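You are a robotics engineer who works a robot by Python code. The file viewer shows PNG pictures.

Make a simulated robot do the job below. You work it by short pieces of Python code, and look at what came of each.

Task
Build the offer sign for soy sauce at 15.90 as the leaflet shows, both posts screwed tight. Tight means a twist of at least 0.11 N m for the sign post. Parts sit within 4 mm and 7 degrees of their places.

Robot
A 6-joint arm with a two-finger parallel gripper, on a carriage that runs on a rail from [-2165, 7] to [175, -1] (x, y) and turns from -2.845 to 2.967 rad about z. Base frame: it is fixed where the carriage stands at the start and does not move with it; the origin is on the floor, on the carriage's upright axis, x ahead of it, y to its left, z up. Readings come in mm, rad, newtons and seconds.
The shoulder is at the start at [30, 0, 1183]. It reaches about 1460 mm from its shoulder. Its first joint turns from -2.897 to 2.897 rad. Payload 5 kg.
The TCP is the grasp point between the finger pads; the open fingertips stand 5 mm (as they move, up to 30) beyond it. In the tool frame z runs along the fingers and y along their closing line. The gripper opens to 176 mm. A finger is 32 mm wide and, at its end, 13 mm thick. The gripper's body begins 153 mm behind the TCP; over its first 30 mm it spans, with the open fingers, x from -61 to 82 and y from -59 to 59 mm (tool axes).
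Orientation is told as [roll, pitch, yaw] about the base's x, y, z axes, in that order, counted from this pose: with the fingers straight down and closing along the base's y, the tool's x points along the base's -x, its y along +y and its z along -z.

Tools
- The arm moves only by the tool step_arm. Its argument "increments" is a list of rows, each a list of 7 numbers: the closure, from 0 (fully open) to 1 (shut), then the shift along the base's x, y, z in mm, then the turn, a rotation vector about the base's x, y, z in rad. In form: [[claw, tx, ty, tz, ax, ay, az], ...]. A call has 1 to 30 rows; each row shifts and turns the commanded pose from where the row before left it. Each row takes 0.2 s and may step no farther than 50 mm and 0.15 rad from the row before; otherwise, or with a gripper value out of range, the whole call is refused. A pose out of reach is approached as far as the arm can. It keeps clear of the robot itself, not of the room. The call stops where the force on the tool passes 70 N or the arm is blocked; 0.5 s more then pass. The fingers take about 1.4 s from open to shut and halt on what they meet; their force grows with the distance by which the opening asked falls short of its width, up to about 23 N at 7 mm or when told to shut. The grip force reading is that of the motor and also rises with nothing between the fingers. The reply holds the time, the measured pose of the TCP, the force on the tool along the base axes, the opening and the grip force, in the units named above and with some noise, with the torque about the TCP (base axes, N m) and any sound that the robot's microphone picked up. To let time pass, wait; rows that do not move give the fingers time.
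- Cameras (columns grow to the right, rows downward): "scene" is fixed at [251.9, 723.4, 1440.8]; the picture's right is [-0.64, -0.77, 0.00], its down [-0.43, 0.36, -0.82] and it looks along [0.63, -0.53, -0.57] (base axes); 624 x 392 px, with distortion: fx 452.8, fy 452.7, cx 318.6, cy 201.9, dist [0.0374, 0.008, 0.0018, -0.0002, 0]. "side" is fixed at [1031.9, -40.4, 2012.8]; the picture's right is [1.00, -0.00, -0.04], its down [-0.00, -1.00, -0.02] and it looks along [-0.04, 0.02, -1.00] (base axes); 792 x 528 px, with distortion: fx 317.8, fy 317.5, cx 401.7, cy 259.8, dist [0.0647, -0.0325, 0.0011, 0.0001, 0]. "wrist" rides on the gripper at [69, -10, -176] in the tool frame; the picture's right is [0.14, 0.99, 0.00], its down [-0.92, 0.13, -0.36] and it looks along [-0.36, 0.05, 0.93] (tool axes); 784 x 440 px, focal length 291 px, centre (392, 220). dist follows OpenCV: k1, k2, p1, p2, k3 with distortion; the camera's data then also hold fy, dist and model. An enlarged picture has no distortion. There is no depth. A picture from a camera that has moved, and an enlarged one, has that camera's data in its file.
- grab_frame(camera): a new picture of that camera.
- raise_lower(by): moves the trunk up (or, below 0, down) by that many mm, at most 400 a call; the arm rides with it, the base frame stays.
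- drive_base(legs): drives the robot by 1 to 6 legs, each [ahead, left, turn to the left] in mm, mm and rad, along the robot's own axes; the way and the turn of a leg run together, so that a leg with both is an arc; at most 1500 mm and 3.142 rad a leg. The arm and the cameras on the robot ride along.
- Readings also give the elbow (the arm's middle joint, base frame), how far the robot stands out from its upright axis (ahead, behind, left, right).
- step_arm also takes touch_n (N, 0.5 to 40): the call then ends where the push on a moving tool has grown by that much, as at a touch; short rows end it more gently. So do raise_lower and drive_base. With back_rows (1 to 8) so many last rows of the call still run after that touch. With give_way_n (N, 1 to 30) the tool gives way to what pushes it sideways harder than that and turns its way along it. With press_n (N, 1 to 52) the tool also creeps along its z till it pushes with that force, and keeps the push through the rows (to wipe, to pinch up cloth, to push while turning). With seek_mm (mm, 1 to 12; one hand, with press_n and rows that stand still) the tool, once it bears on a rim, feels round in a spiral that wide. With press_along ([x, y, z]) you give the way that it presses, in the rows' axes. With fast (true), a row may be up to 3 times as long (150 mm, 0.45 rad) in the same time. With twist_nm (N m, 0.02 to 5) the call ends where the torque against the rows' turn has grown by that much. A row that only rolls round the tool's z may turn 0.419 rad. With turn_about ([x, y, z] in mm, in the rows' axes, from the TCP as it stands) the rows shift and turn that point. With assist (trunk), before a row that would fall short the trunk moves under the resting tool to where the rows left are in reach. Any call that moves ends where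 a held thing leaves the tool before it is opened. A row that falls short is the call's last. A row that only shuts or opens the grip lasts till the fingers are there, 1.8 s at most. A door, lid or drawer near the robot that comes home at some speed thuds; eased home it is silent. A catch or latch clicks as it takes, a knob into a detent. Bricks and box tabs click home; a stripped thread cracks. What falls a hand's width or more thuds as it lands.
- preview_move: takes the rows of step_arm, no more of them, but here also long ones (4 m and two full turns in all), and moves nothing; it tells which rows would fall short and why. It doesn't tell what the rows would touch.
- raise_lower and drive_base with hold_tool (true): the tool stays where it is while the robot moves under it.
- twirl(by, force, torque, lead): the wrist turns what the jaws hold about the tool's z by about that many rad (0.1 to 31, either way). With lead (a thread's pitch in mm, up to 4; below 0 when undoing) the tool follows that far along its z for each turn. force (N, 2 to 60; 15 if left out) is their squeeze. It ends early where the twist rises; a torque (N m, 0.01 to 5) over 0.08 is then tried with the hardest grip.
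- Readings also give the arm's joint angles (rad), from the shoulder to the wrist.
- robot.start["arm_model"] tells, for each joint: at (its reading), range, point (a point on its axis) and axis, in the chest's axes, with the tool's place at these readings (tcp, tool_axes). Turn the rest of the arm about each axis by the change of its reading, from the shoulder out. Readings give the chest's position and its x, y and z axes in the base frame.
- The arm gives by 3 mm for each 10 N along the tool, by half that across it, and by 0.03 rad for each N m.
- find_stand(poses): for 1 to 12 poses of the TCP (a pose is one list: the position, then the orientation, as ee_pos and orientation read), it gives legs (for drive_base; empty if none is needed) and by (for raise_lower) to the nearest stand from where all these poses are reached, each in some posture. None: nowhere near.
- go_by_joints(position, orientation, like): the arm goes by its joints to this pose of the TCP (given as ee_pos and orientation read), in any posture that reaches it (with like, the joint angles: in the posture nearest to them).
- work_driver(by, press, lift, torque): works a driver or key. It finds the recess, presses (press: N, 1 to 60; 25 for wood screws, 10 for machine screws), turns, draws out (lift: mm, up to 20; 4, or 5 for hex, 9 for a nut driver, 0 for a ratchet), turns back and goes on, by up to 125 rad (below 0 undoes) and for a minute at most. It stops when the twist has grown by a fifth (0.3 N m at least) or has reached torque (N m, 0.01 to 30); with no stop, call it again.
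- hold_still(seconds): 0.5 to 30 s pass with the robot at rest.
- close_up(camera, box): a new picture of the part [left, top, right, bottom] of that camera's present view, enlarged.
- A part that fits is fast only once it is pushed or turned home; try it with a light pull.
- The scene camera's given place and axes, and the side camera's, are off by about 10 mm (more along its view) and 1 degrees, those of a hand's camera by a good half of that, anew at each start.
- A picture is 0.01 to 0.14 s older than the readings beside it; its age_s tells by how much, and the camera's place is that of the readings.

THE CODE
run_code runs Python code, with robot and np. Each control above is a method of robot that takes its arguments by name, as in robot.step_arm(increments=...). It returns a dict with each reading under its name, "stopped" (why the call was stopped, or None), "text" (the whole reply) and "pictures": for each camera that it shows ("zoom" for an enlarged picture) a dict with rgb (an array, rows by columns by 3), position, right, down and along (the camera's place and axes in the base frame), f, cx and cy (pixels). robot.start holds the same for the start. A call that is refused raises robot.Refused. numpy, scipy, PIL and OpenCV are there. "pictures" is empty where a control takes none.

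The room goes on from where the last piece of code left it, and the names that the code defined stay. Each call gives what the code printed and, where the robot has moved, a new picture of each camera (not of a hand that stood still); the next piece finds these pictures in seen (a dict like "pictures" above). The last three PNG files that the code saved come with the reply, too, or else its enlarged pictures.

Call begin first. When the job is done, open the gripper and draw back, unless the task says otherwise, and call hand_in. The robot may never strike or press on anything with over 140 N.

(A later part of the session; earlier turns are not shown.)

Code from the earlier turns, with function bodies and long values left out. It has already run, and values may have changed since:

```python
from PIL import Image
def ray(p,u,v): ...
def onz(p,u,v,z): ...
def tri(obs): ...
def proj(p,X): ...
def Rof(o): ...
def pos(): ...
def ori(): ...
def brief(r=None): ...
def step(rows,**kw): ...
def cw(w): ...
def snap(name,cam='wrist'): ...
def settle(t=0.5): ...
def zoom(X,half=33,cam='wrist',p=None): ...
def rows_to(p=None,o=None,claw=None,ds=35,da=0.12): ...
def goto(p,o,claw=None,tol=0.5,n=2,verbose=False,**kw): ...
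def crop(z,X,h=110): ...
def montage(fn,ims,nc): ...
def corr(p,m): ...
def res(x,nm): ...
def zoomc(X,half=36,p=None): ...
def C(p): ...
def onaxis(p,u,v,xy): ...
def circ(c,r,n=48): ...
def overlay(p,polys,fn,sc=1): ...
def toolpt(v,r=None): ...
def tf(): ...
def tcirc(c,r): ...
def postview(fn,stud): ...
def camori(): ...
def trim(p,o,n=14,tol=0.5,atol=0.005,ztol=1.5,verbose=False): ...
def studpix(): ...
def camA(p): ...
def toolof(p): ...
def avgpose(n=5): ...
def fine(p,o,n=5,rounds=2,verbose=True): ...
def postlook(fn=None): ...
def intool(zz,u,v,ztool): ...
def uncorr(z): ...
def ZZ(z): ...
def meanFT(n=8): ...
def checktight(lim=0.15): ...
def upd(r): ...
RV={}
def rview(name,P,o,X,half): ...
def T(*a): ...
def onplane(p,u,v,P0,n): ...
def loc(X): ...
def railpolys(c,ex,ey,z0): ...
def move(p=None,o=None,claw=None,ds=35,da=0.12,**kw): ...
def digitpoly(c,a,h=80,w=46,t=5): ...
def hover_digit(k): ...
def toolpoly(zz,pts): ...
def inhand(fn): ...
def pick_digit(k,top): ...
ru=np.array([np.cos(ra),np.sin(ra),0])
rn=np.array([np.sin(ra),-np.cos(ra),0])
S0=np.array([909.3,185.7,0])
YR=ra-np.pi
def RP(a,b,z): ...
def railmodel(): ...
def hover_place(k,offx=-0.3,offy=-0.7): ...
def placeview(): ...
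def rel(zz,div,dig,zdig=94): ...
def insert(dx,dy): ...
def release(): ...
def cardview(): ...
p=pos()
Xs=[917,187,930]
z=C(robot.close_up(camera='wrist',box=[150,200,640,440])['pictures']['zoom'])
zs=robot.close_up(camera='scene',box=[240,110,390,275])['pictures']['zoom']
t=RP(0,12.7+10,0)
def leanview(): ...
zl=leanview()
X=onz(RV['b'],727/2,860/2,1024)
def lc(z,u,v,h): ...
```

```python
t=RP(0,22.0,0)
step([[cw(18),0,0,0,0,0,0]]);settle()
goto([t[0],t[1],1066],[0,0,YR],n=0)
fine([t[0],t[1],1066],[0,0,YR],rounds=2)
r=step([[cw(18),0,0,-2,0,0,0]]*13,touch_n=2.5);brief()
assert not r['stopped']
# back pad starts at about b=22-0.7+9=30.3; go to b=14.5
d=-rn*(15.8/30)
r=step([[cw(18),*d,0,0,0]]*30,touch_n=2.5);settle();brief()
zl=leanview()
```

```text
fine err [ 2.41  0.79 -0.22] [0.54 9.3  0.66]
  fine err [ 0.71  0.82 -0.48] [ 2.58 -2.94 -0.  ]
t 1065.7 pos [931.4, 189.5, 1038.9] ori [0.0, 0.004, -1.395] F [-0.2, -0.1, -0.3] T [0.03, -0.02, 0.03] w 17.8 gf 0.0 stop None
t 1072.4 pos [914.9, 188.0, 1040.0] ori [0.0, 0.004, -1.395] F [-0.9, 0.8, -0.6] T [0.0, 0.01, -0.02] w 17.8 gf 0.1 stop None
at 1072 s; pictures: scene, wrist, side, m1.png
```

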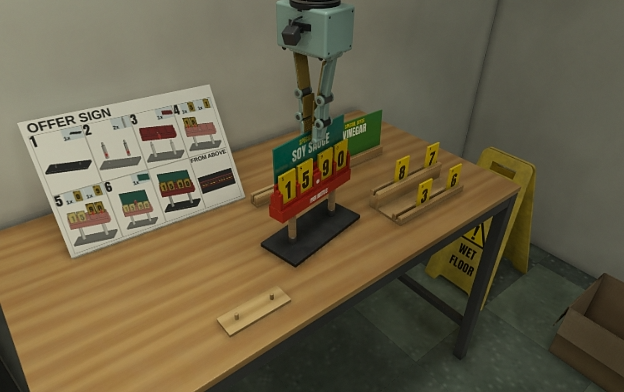

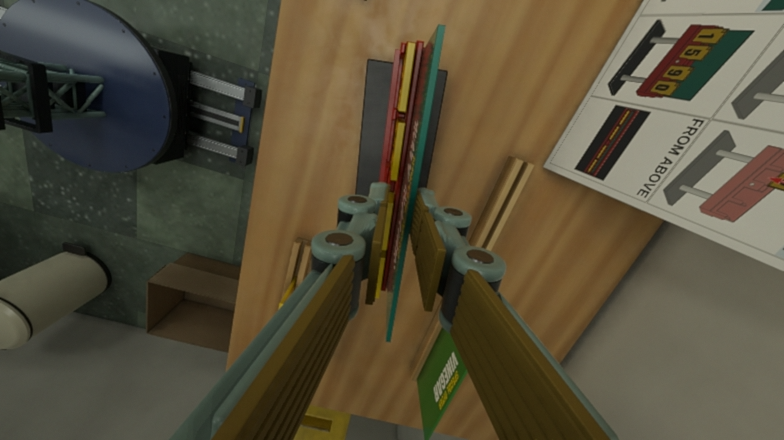

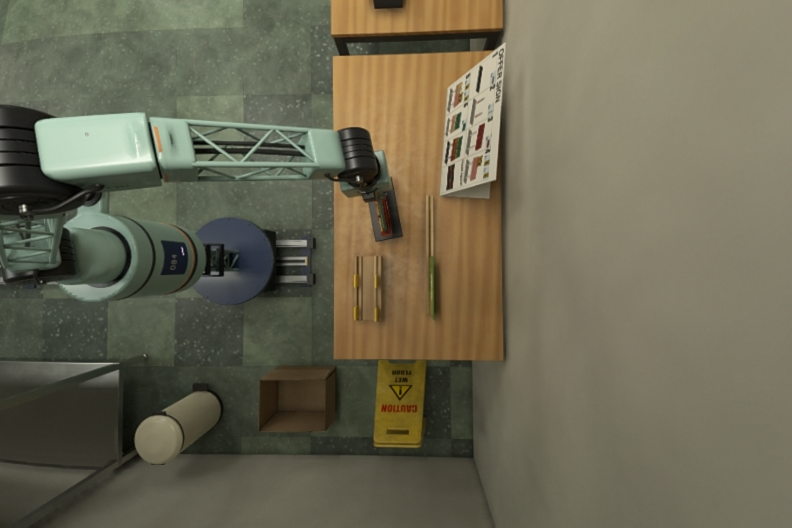

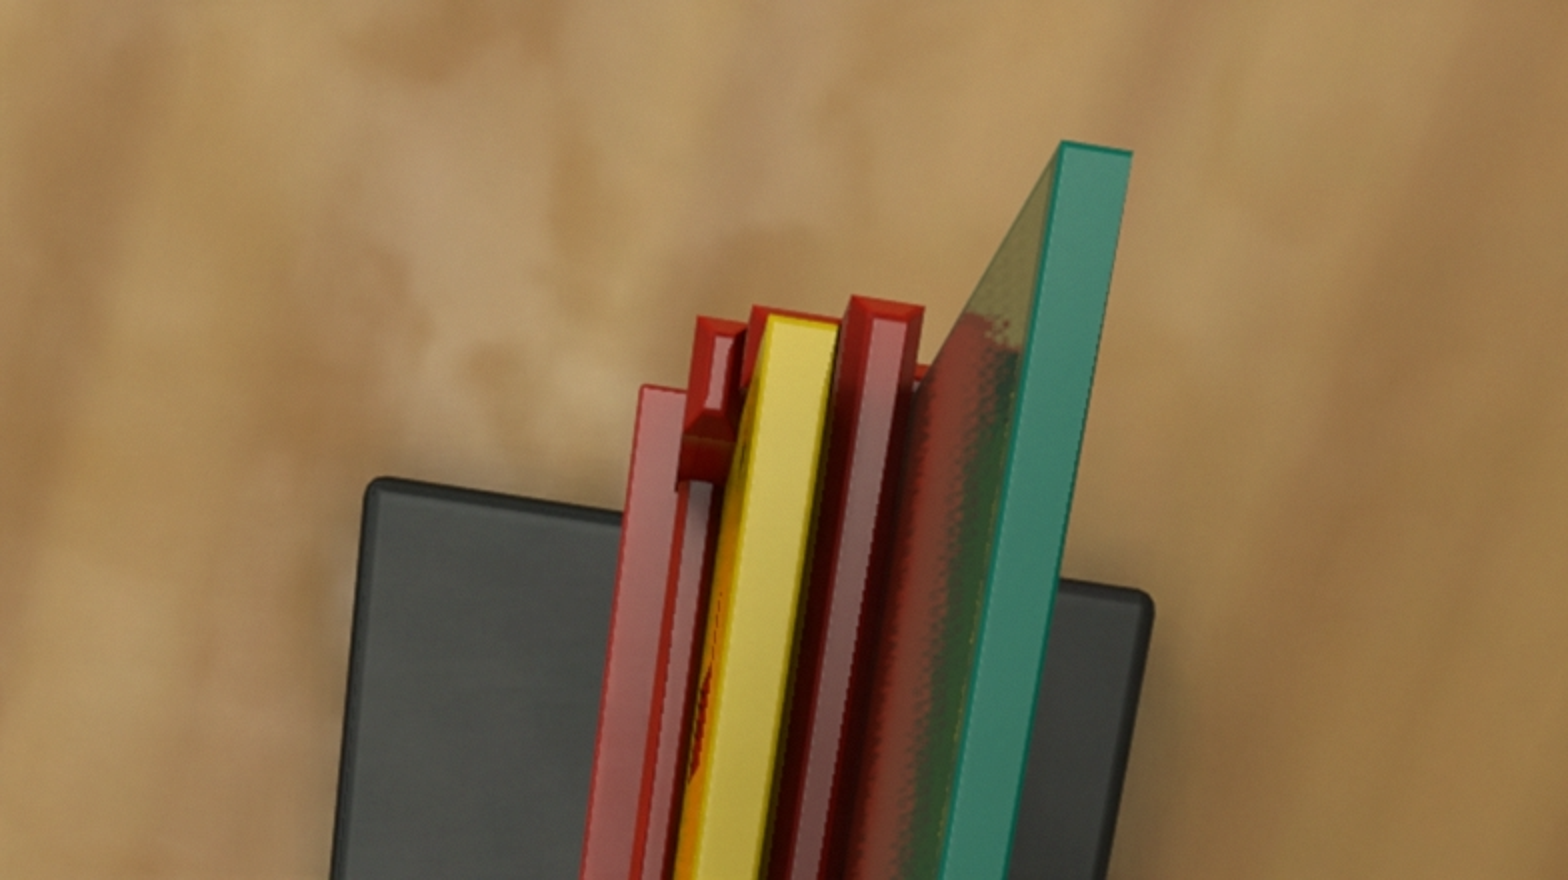

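```python
print('card top front',lc(zl,1061,140,1024),'back',lc(zl,1133,151,1024))
print('mid wall front',lc(zl,852,295,946.8),'back',lc(zl,925,306,946.8))
d=-rn*(2.0/8)
r=step([[cw(18),*d,0,0,0]]*8,touch_n=2.5);settle(1.5);brief()
zl=leanview()
```

```text
card top front [ 112.84   11.16 1024.  ] back [ 112.86   15.23 1024.  ]
mid wall front [117.92   4.74 946.8 ] back [117.94  10.66 946.8 ]
t 1076.0 pos [916.4, 186.6, 1040.7] ori [0.0, 0.004, -1.395] F [-0.5, 0.8, -0.8] T [-0.02, -0.05, -0.01] w 17.8 gf 0.1 stop None
at 1076 s; pictures: scene, wrist, side, m1.png
```

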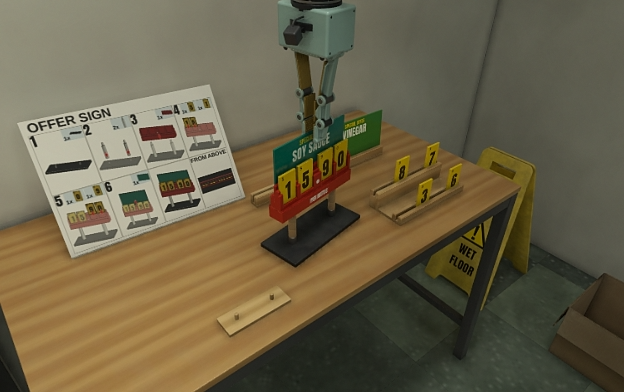

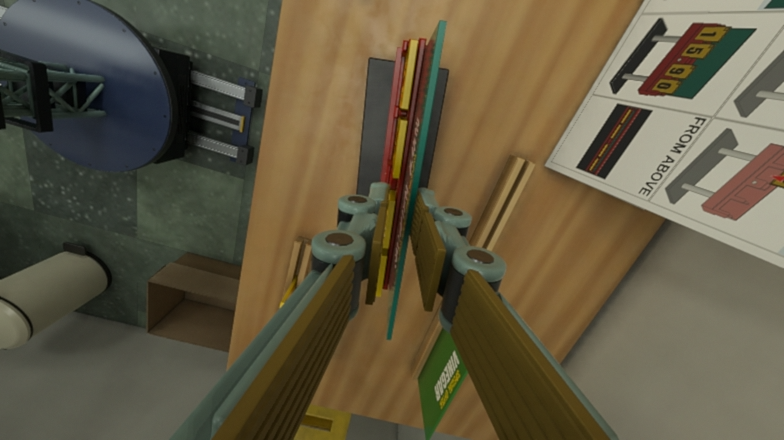

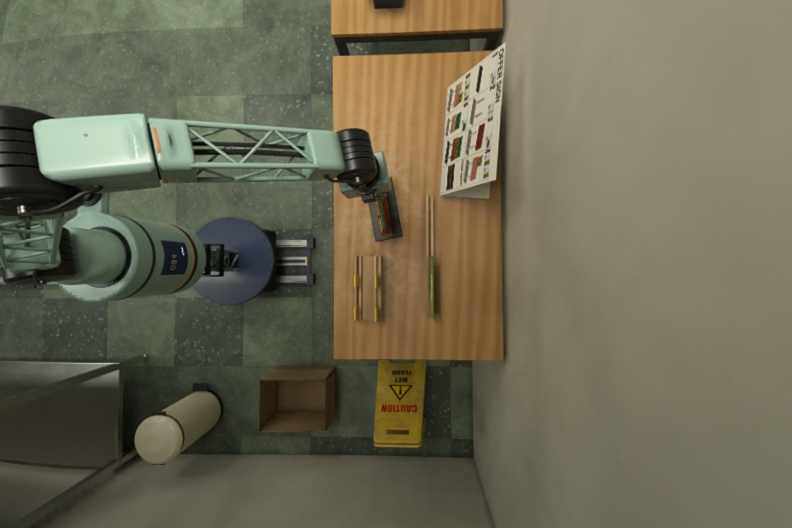

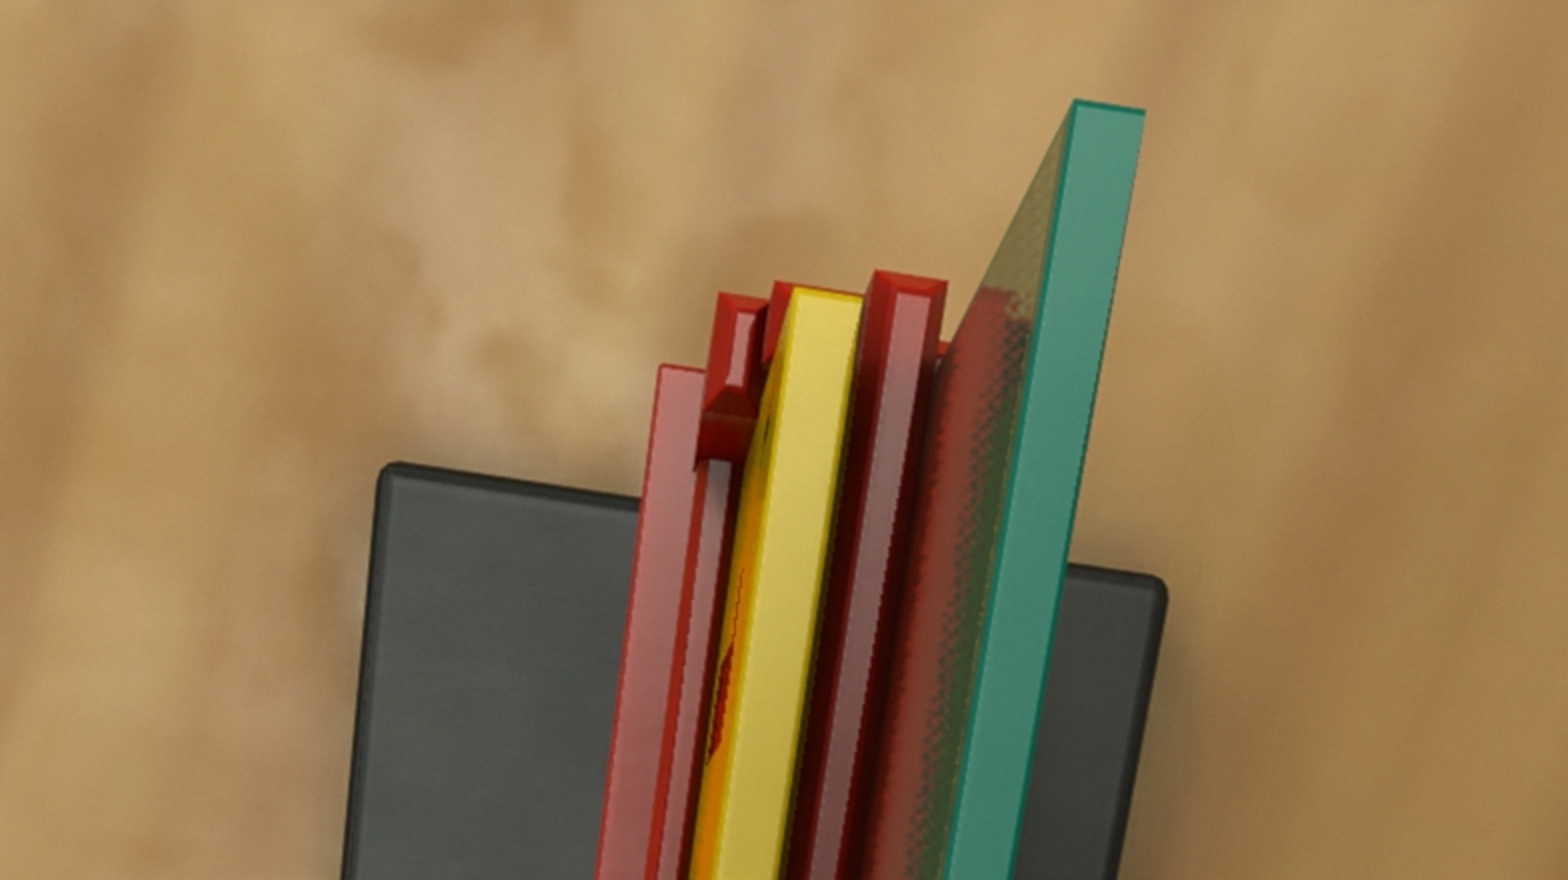

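```python
print('card top front',lc(zl,1074,98,1024),'mid back',lc(zl,948,281,946.8))
d=rn*(4.5/15)
r=step([[cw(18),*d,0,0,0]]*15);settle(2)
r=step([[cw(18),0,0,3,0,0,0]]*15);settle(5);brief()
zl=leanview()
```

```text
card top front [ 113.41    8.94 1024.  ] mid back [118.27   9.44 946.8 ]
t 1089.5 pos [920.7, 189.2, 1083.1] ori [0.0, 0.004, -1.395] F [0.0, 0.2, -0.1] T [-0.02, 0.02, -0.03] w 17.8 gf 0.1 stop None
at 1090 s; pictures: scene, wrist, side, m1.png
```

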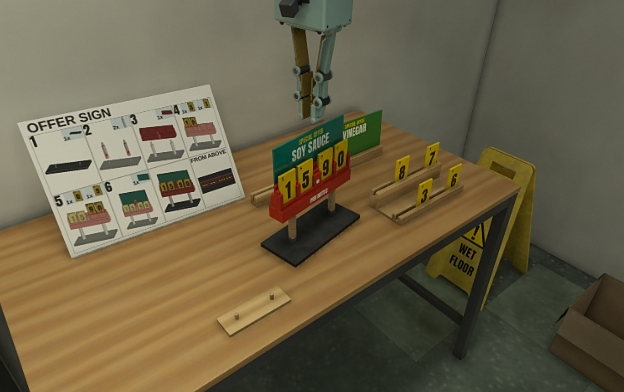

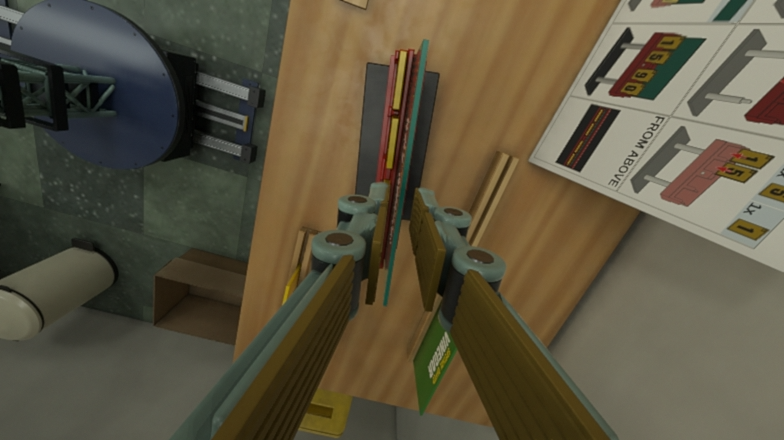

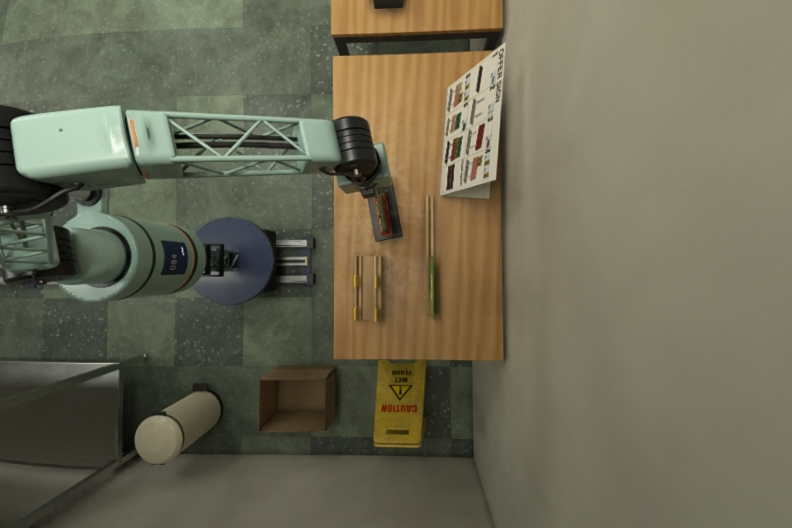

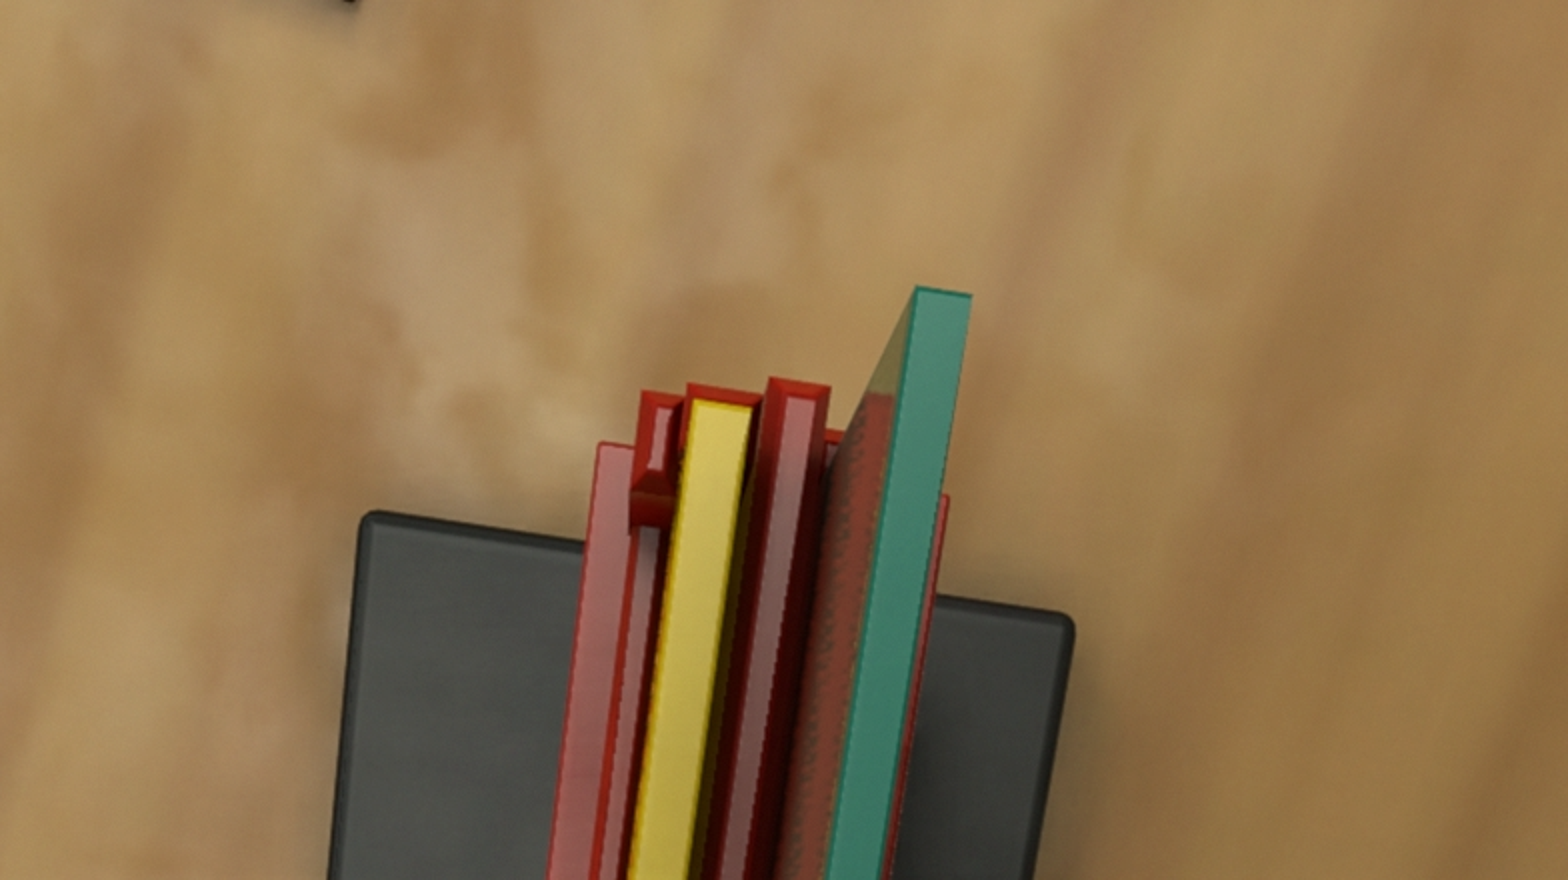

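```python
print('card top front',lc(zl,916,286,1024),'mid back',lc(zl,831,387,946.8))
p=pos();move([p[0],p[1],1140],None,ds=15)
step([[0,0,0,0,0,0,0]])
goto([660,70,1140],[0,0,0],n=0)
settle(8);brief()
zs=robot.close_up(camera='scene',box=[240,105,390,275])['pictures']['zoom']
Image.fromarray(zs['rgb']).resize((1248,776),Image.BICUBIC).save('m1.png')
a=robot.start['pictures']['side']['rgb'][40:370,320:520];b=robot.grab_frame(camera='side')['pictures']['side']['rgb'][40:370,320:520]
Image.fromarray(np.hstack([a,b])).resize((1000,825),Image.BICUBIC).save('m2.png')
```

```text
card top front [ 112.38   11.12 1024.  ] mid back [117.45   9.94 946.8 ]
t 1103.8 pos [660.7, 68.4, 1139.3] ori [-0.004, 0.002, -0.001] F [0.0, -1.0, 0.1] T [-0.04, -0.03, -0.02] w 175.8 gf 0.0 stop None
at 1104 s; pictures: scene, wrist, side, m1.png, m2.png
```

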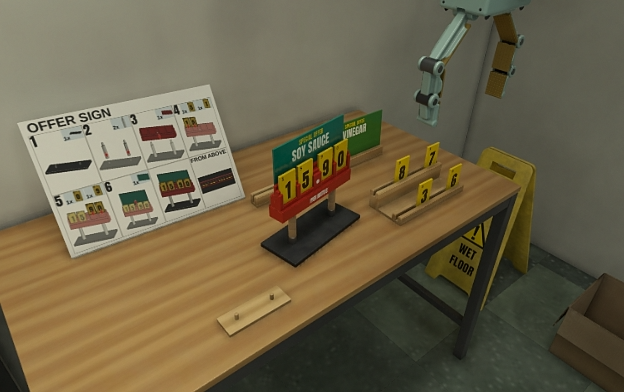

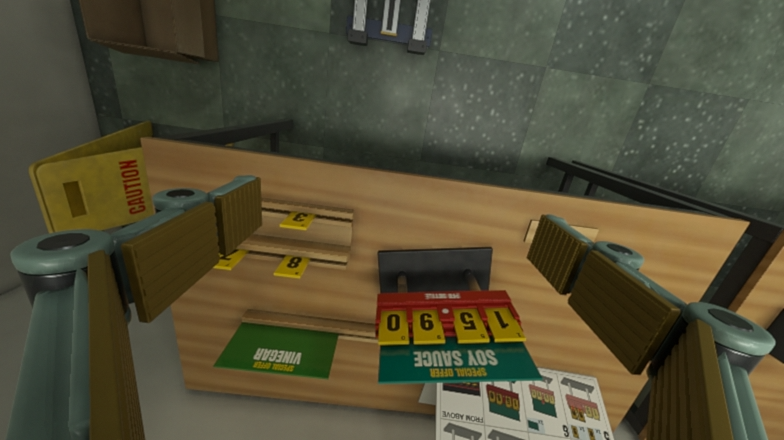

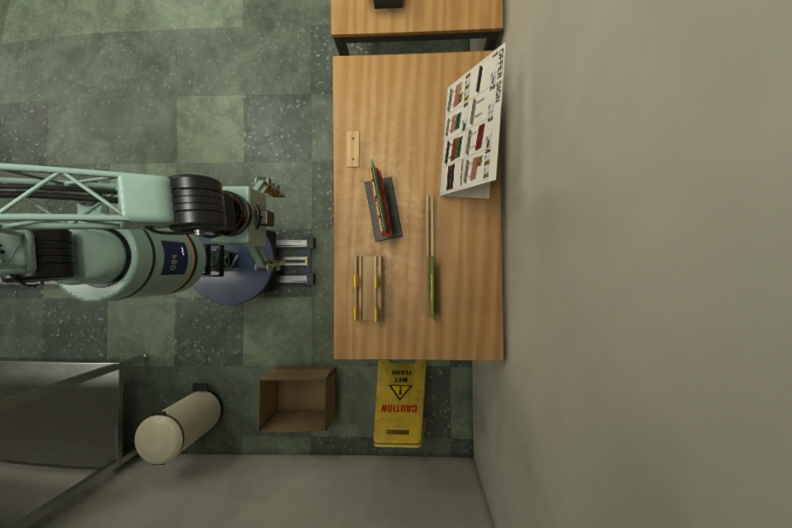

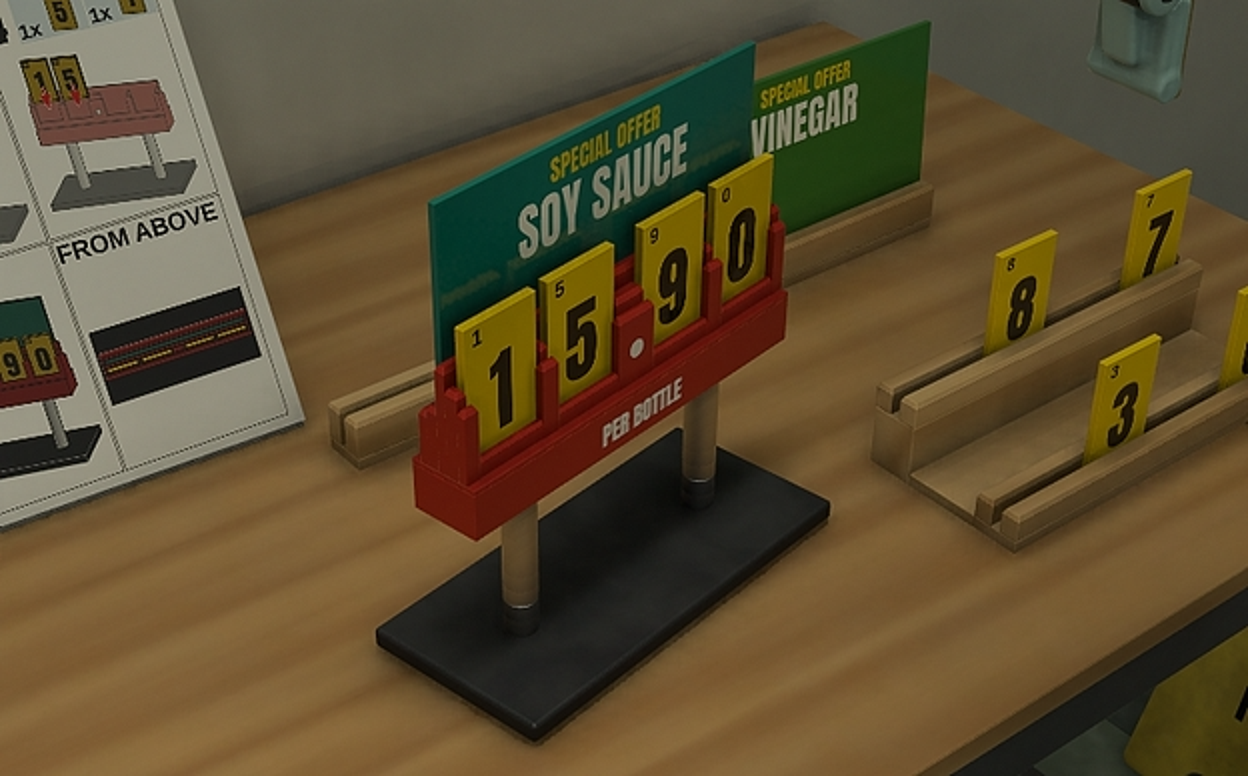

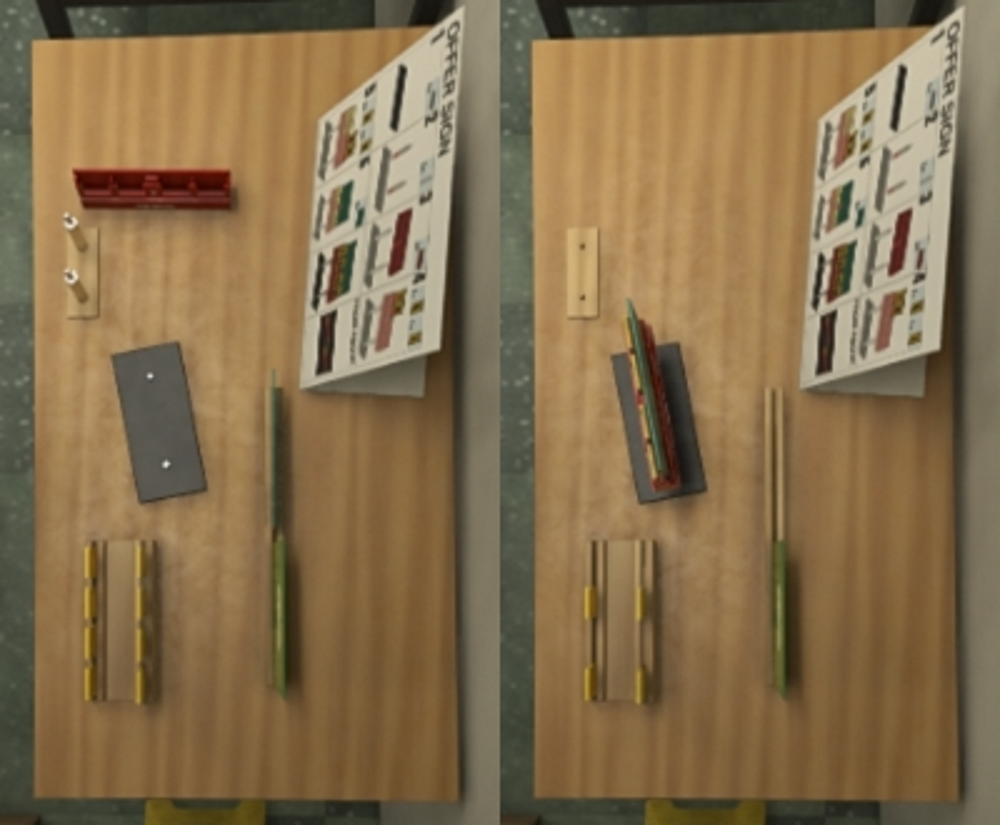

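Request:
hand_in()

```text
Handed in.
```

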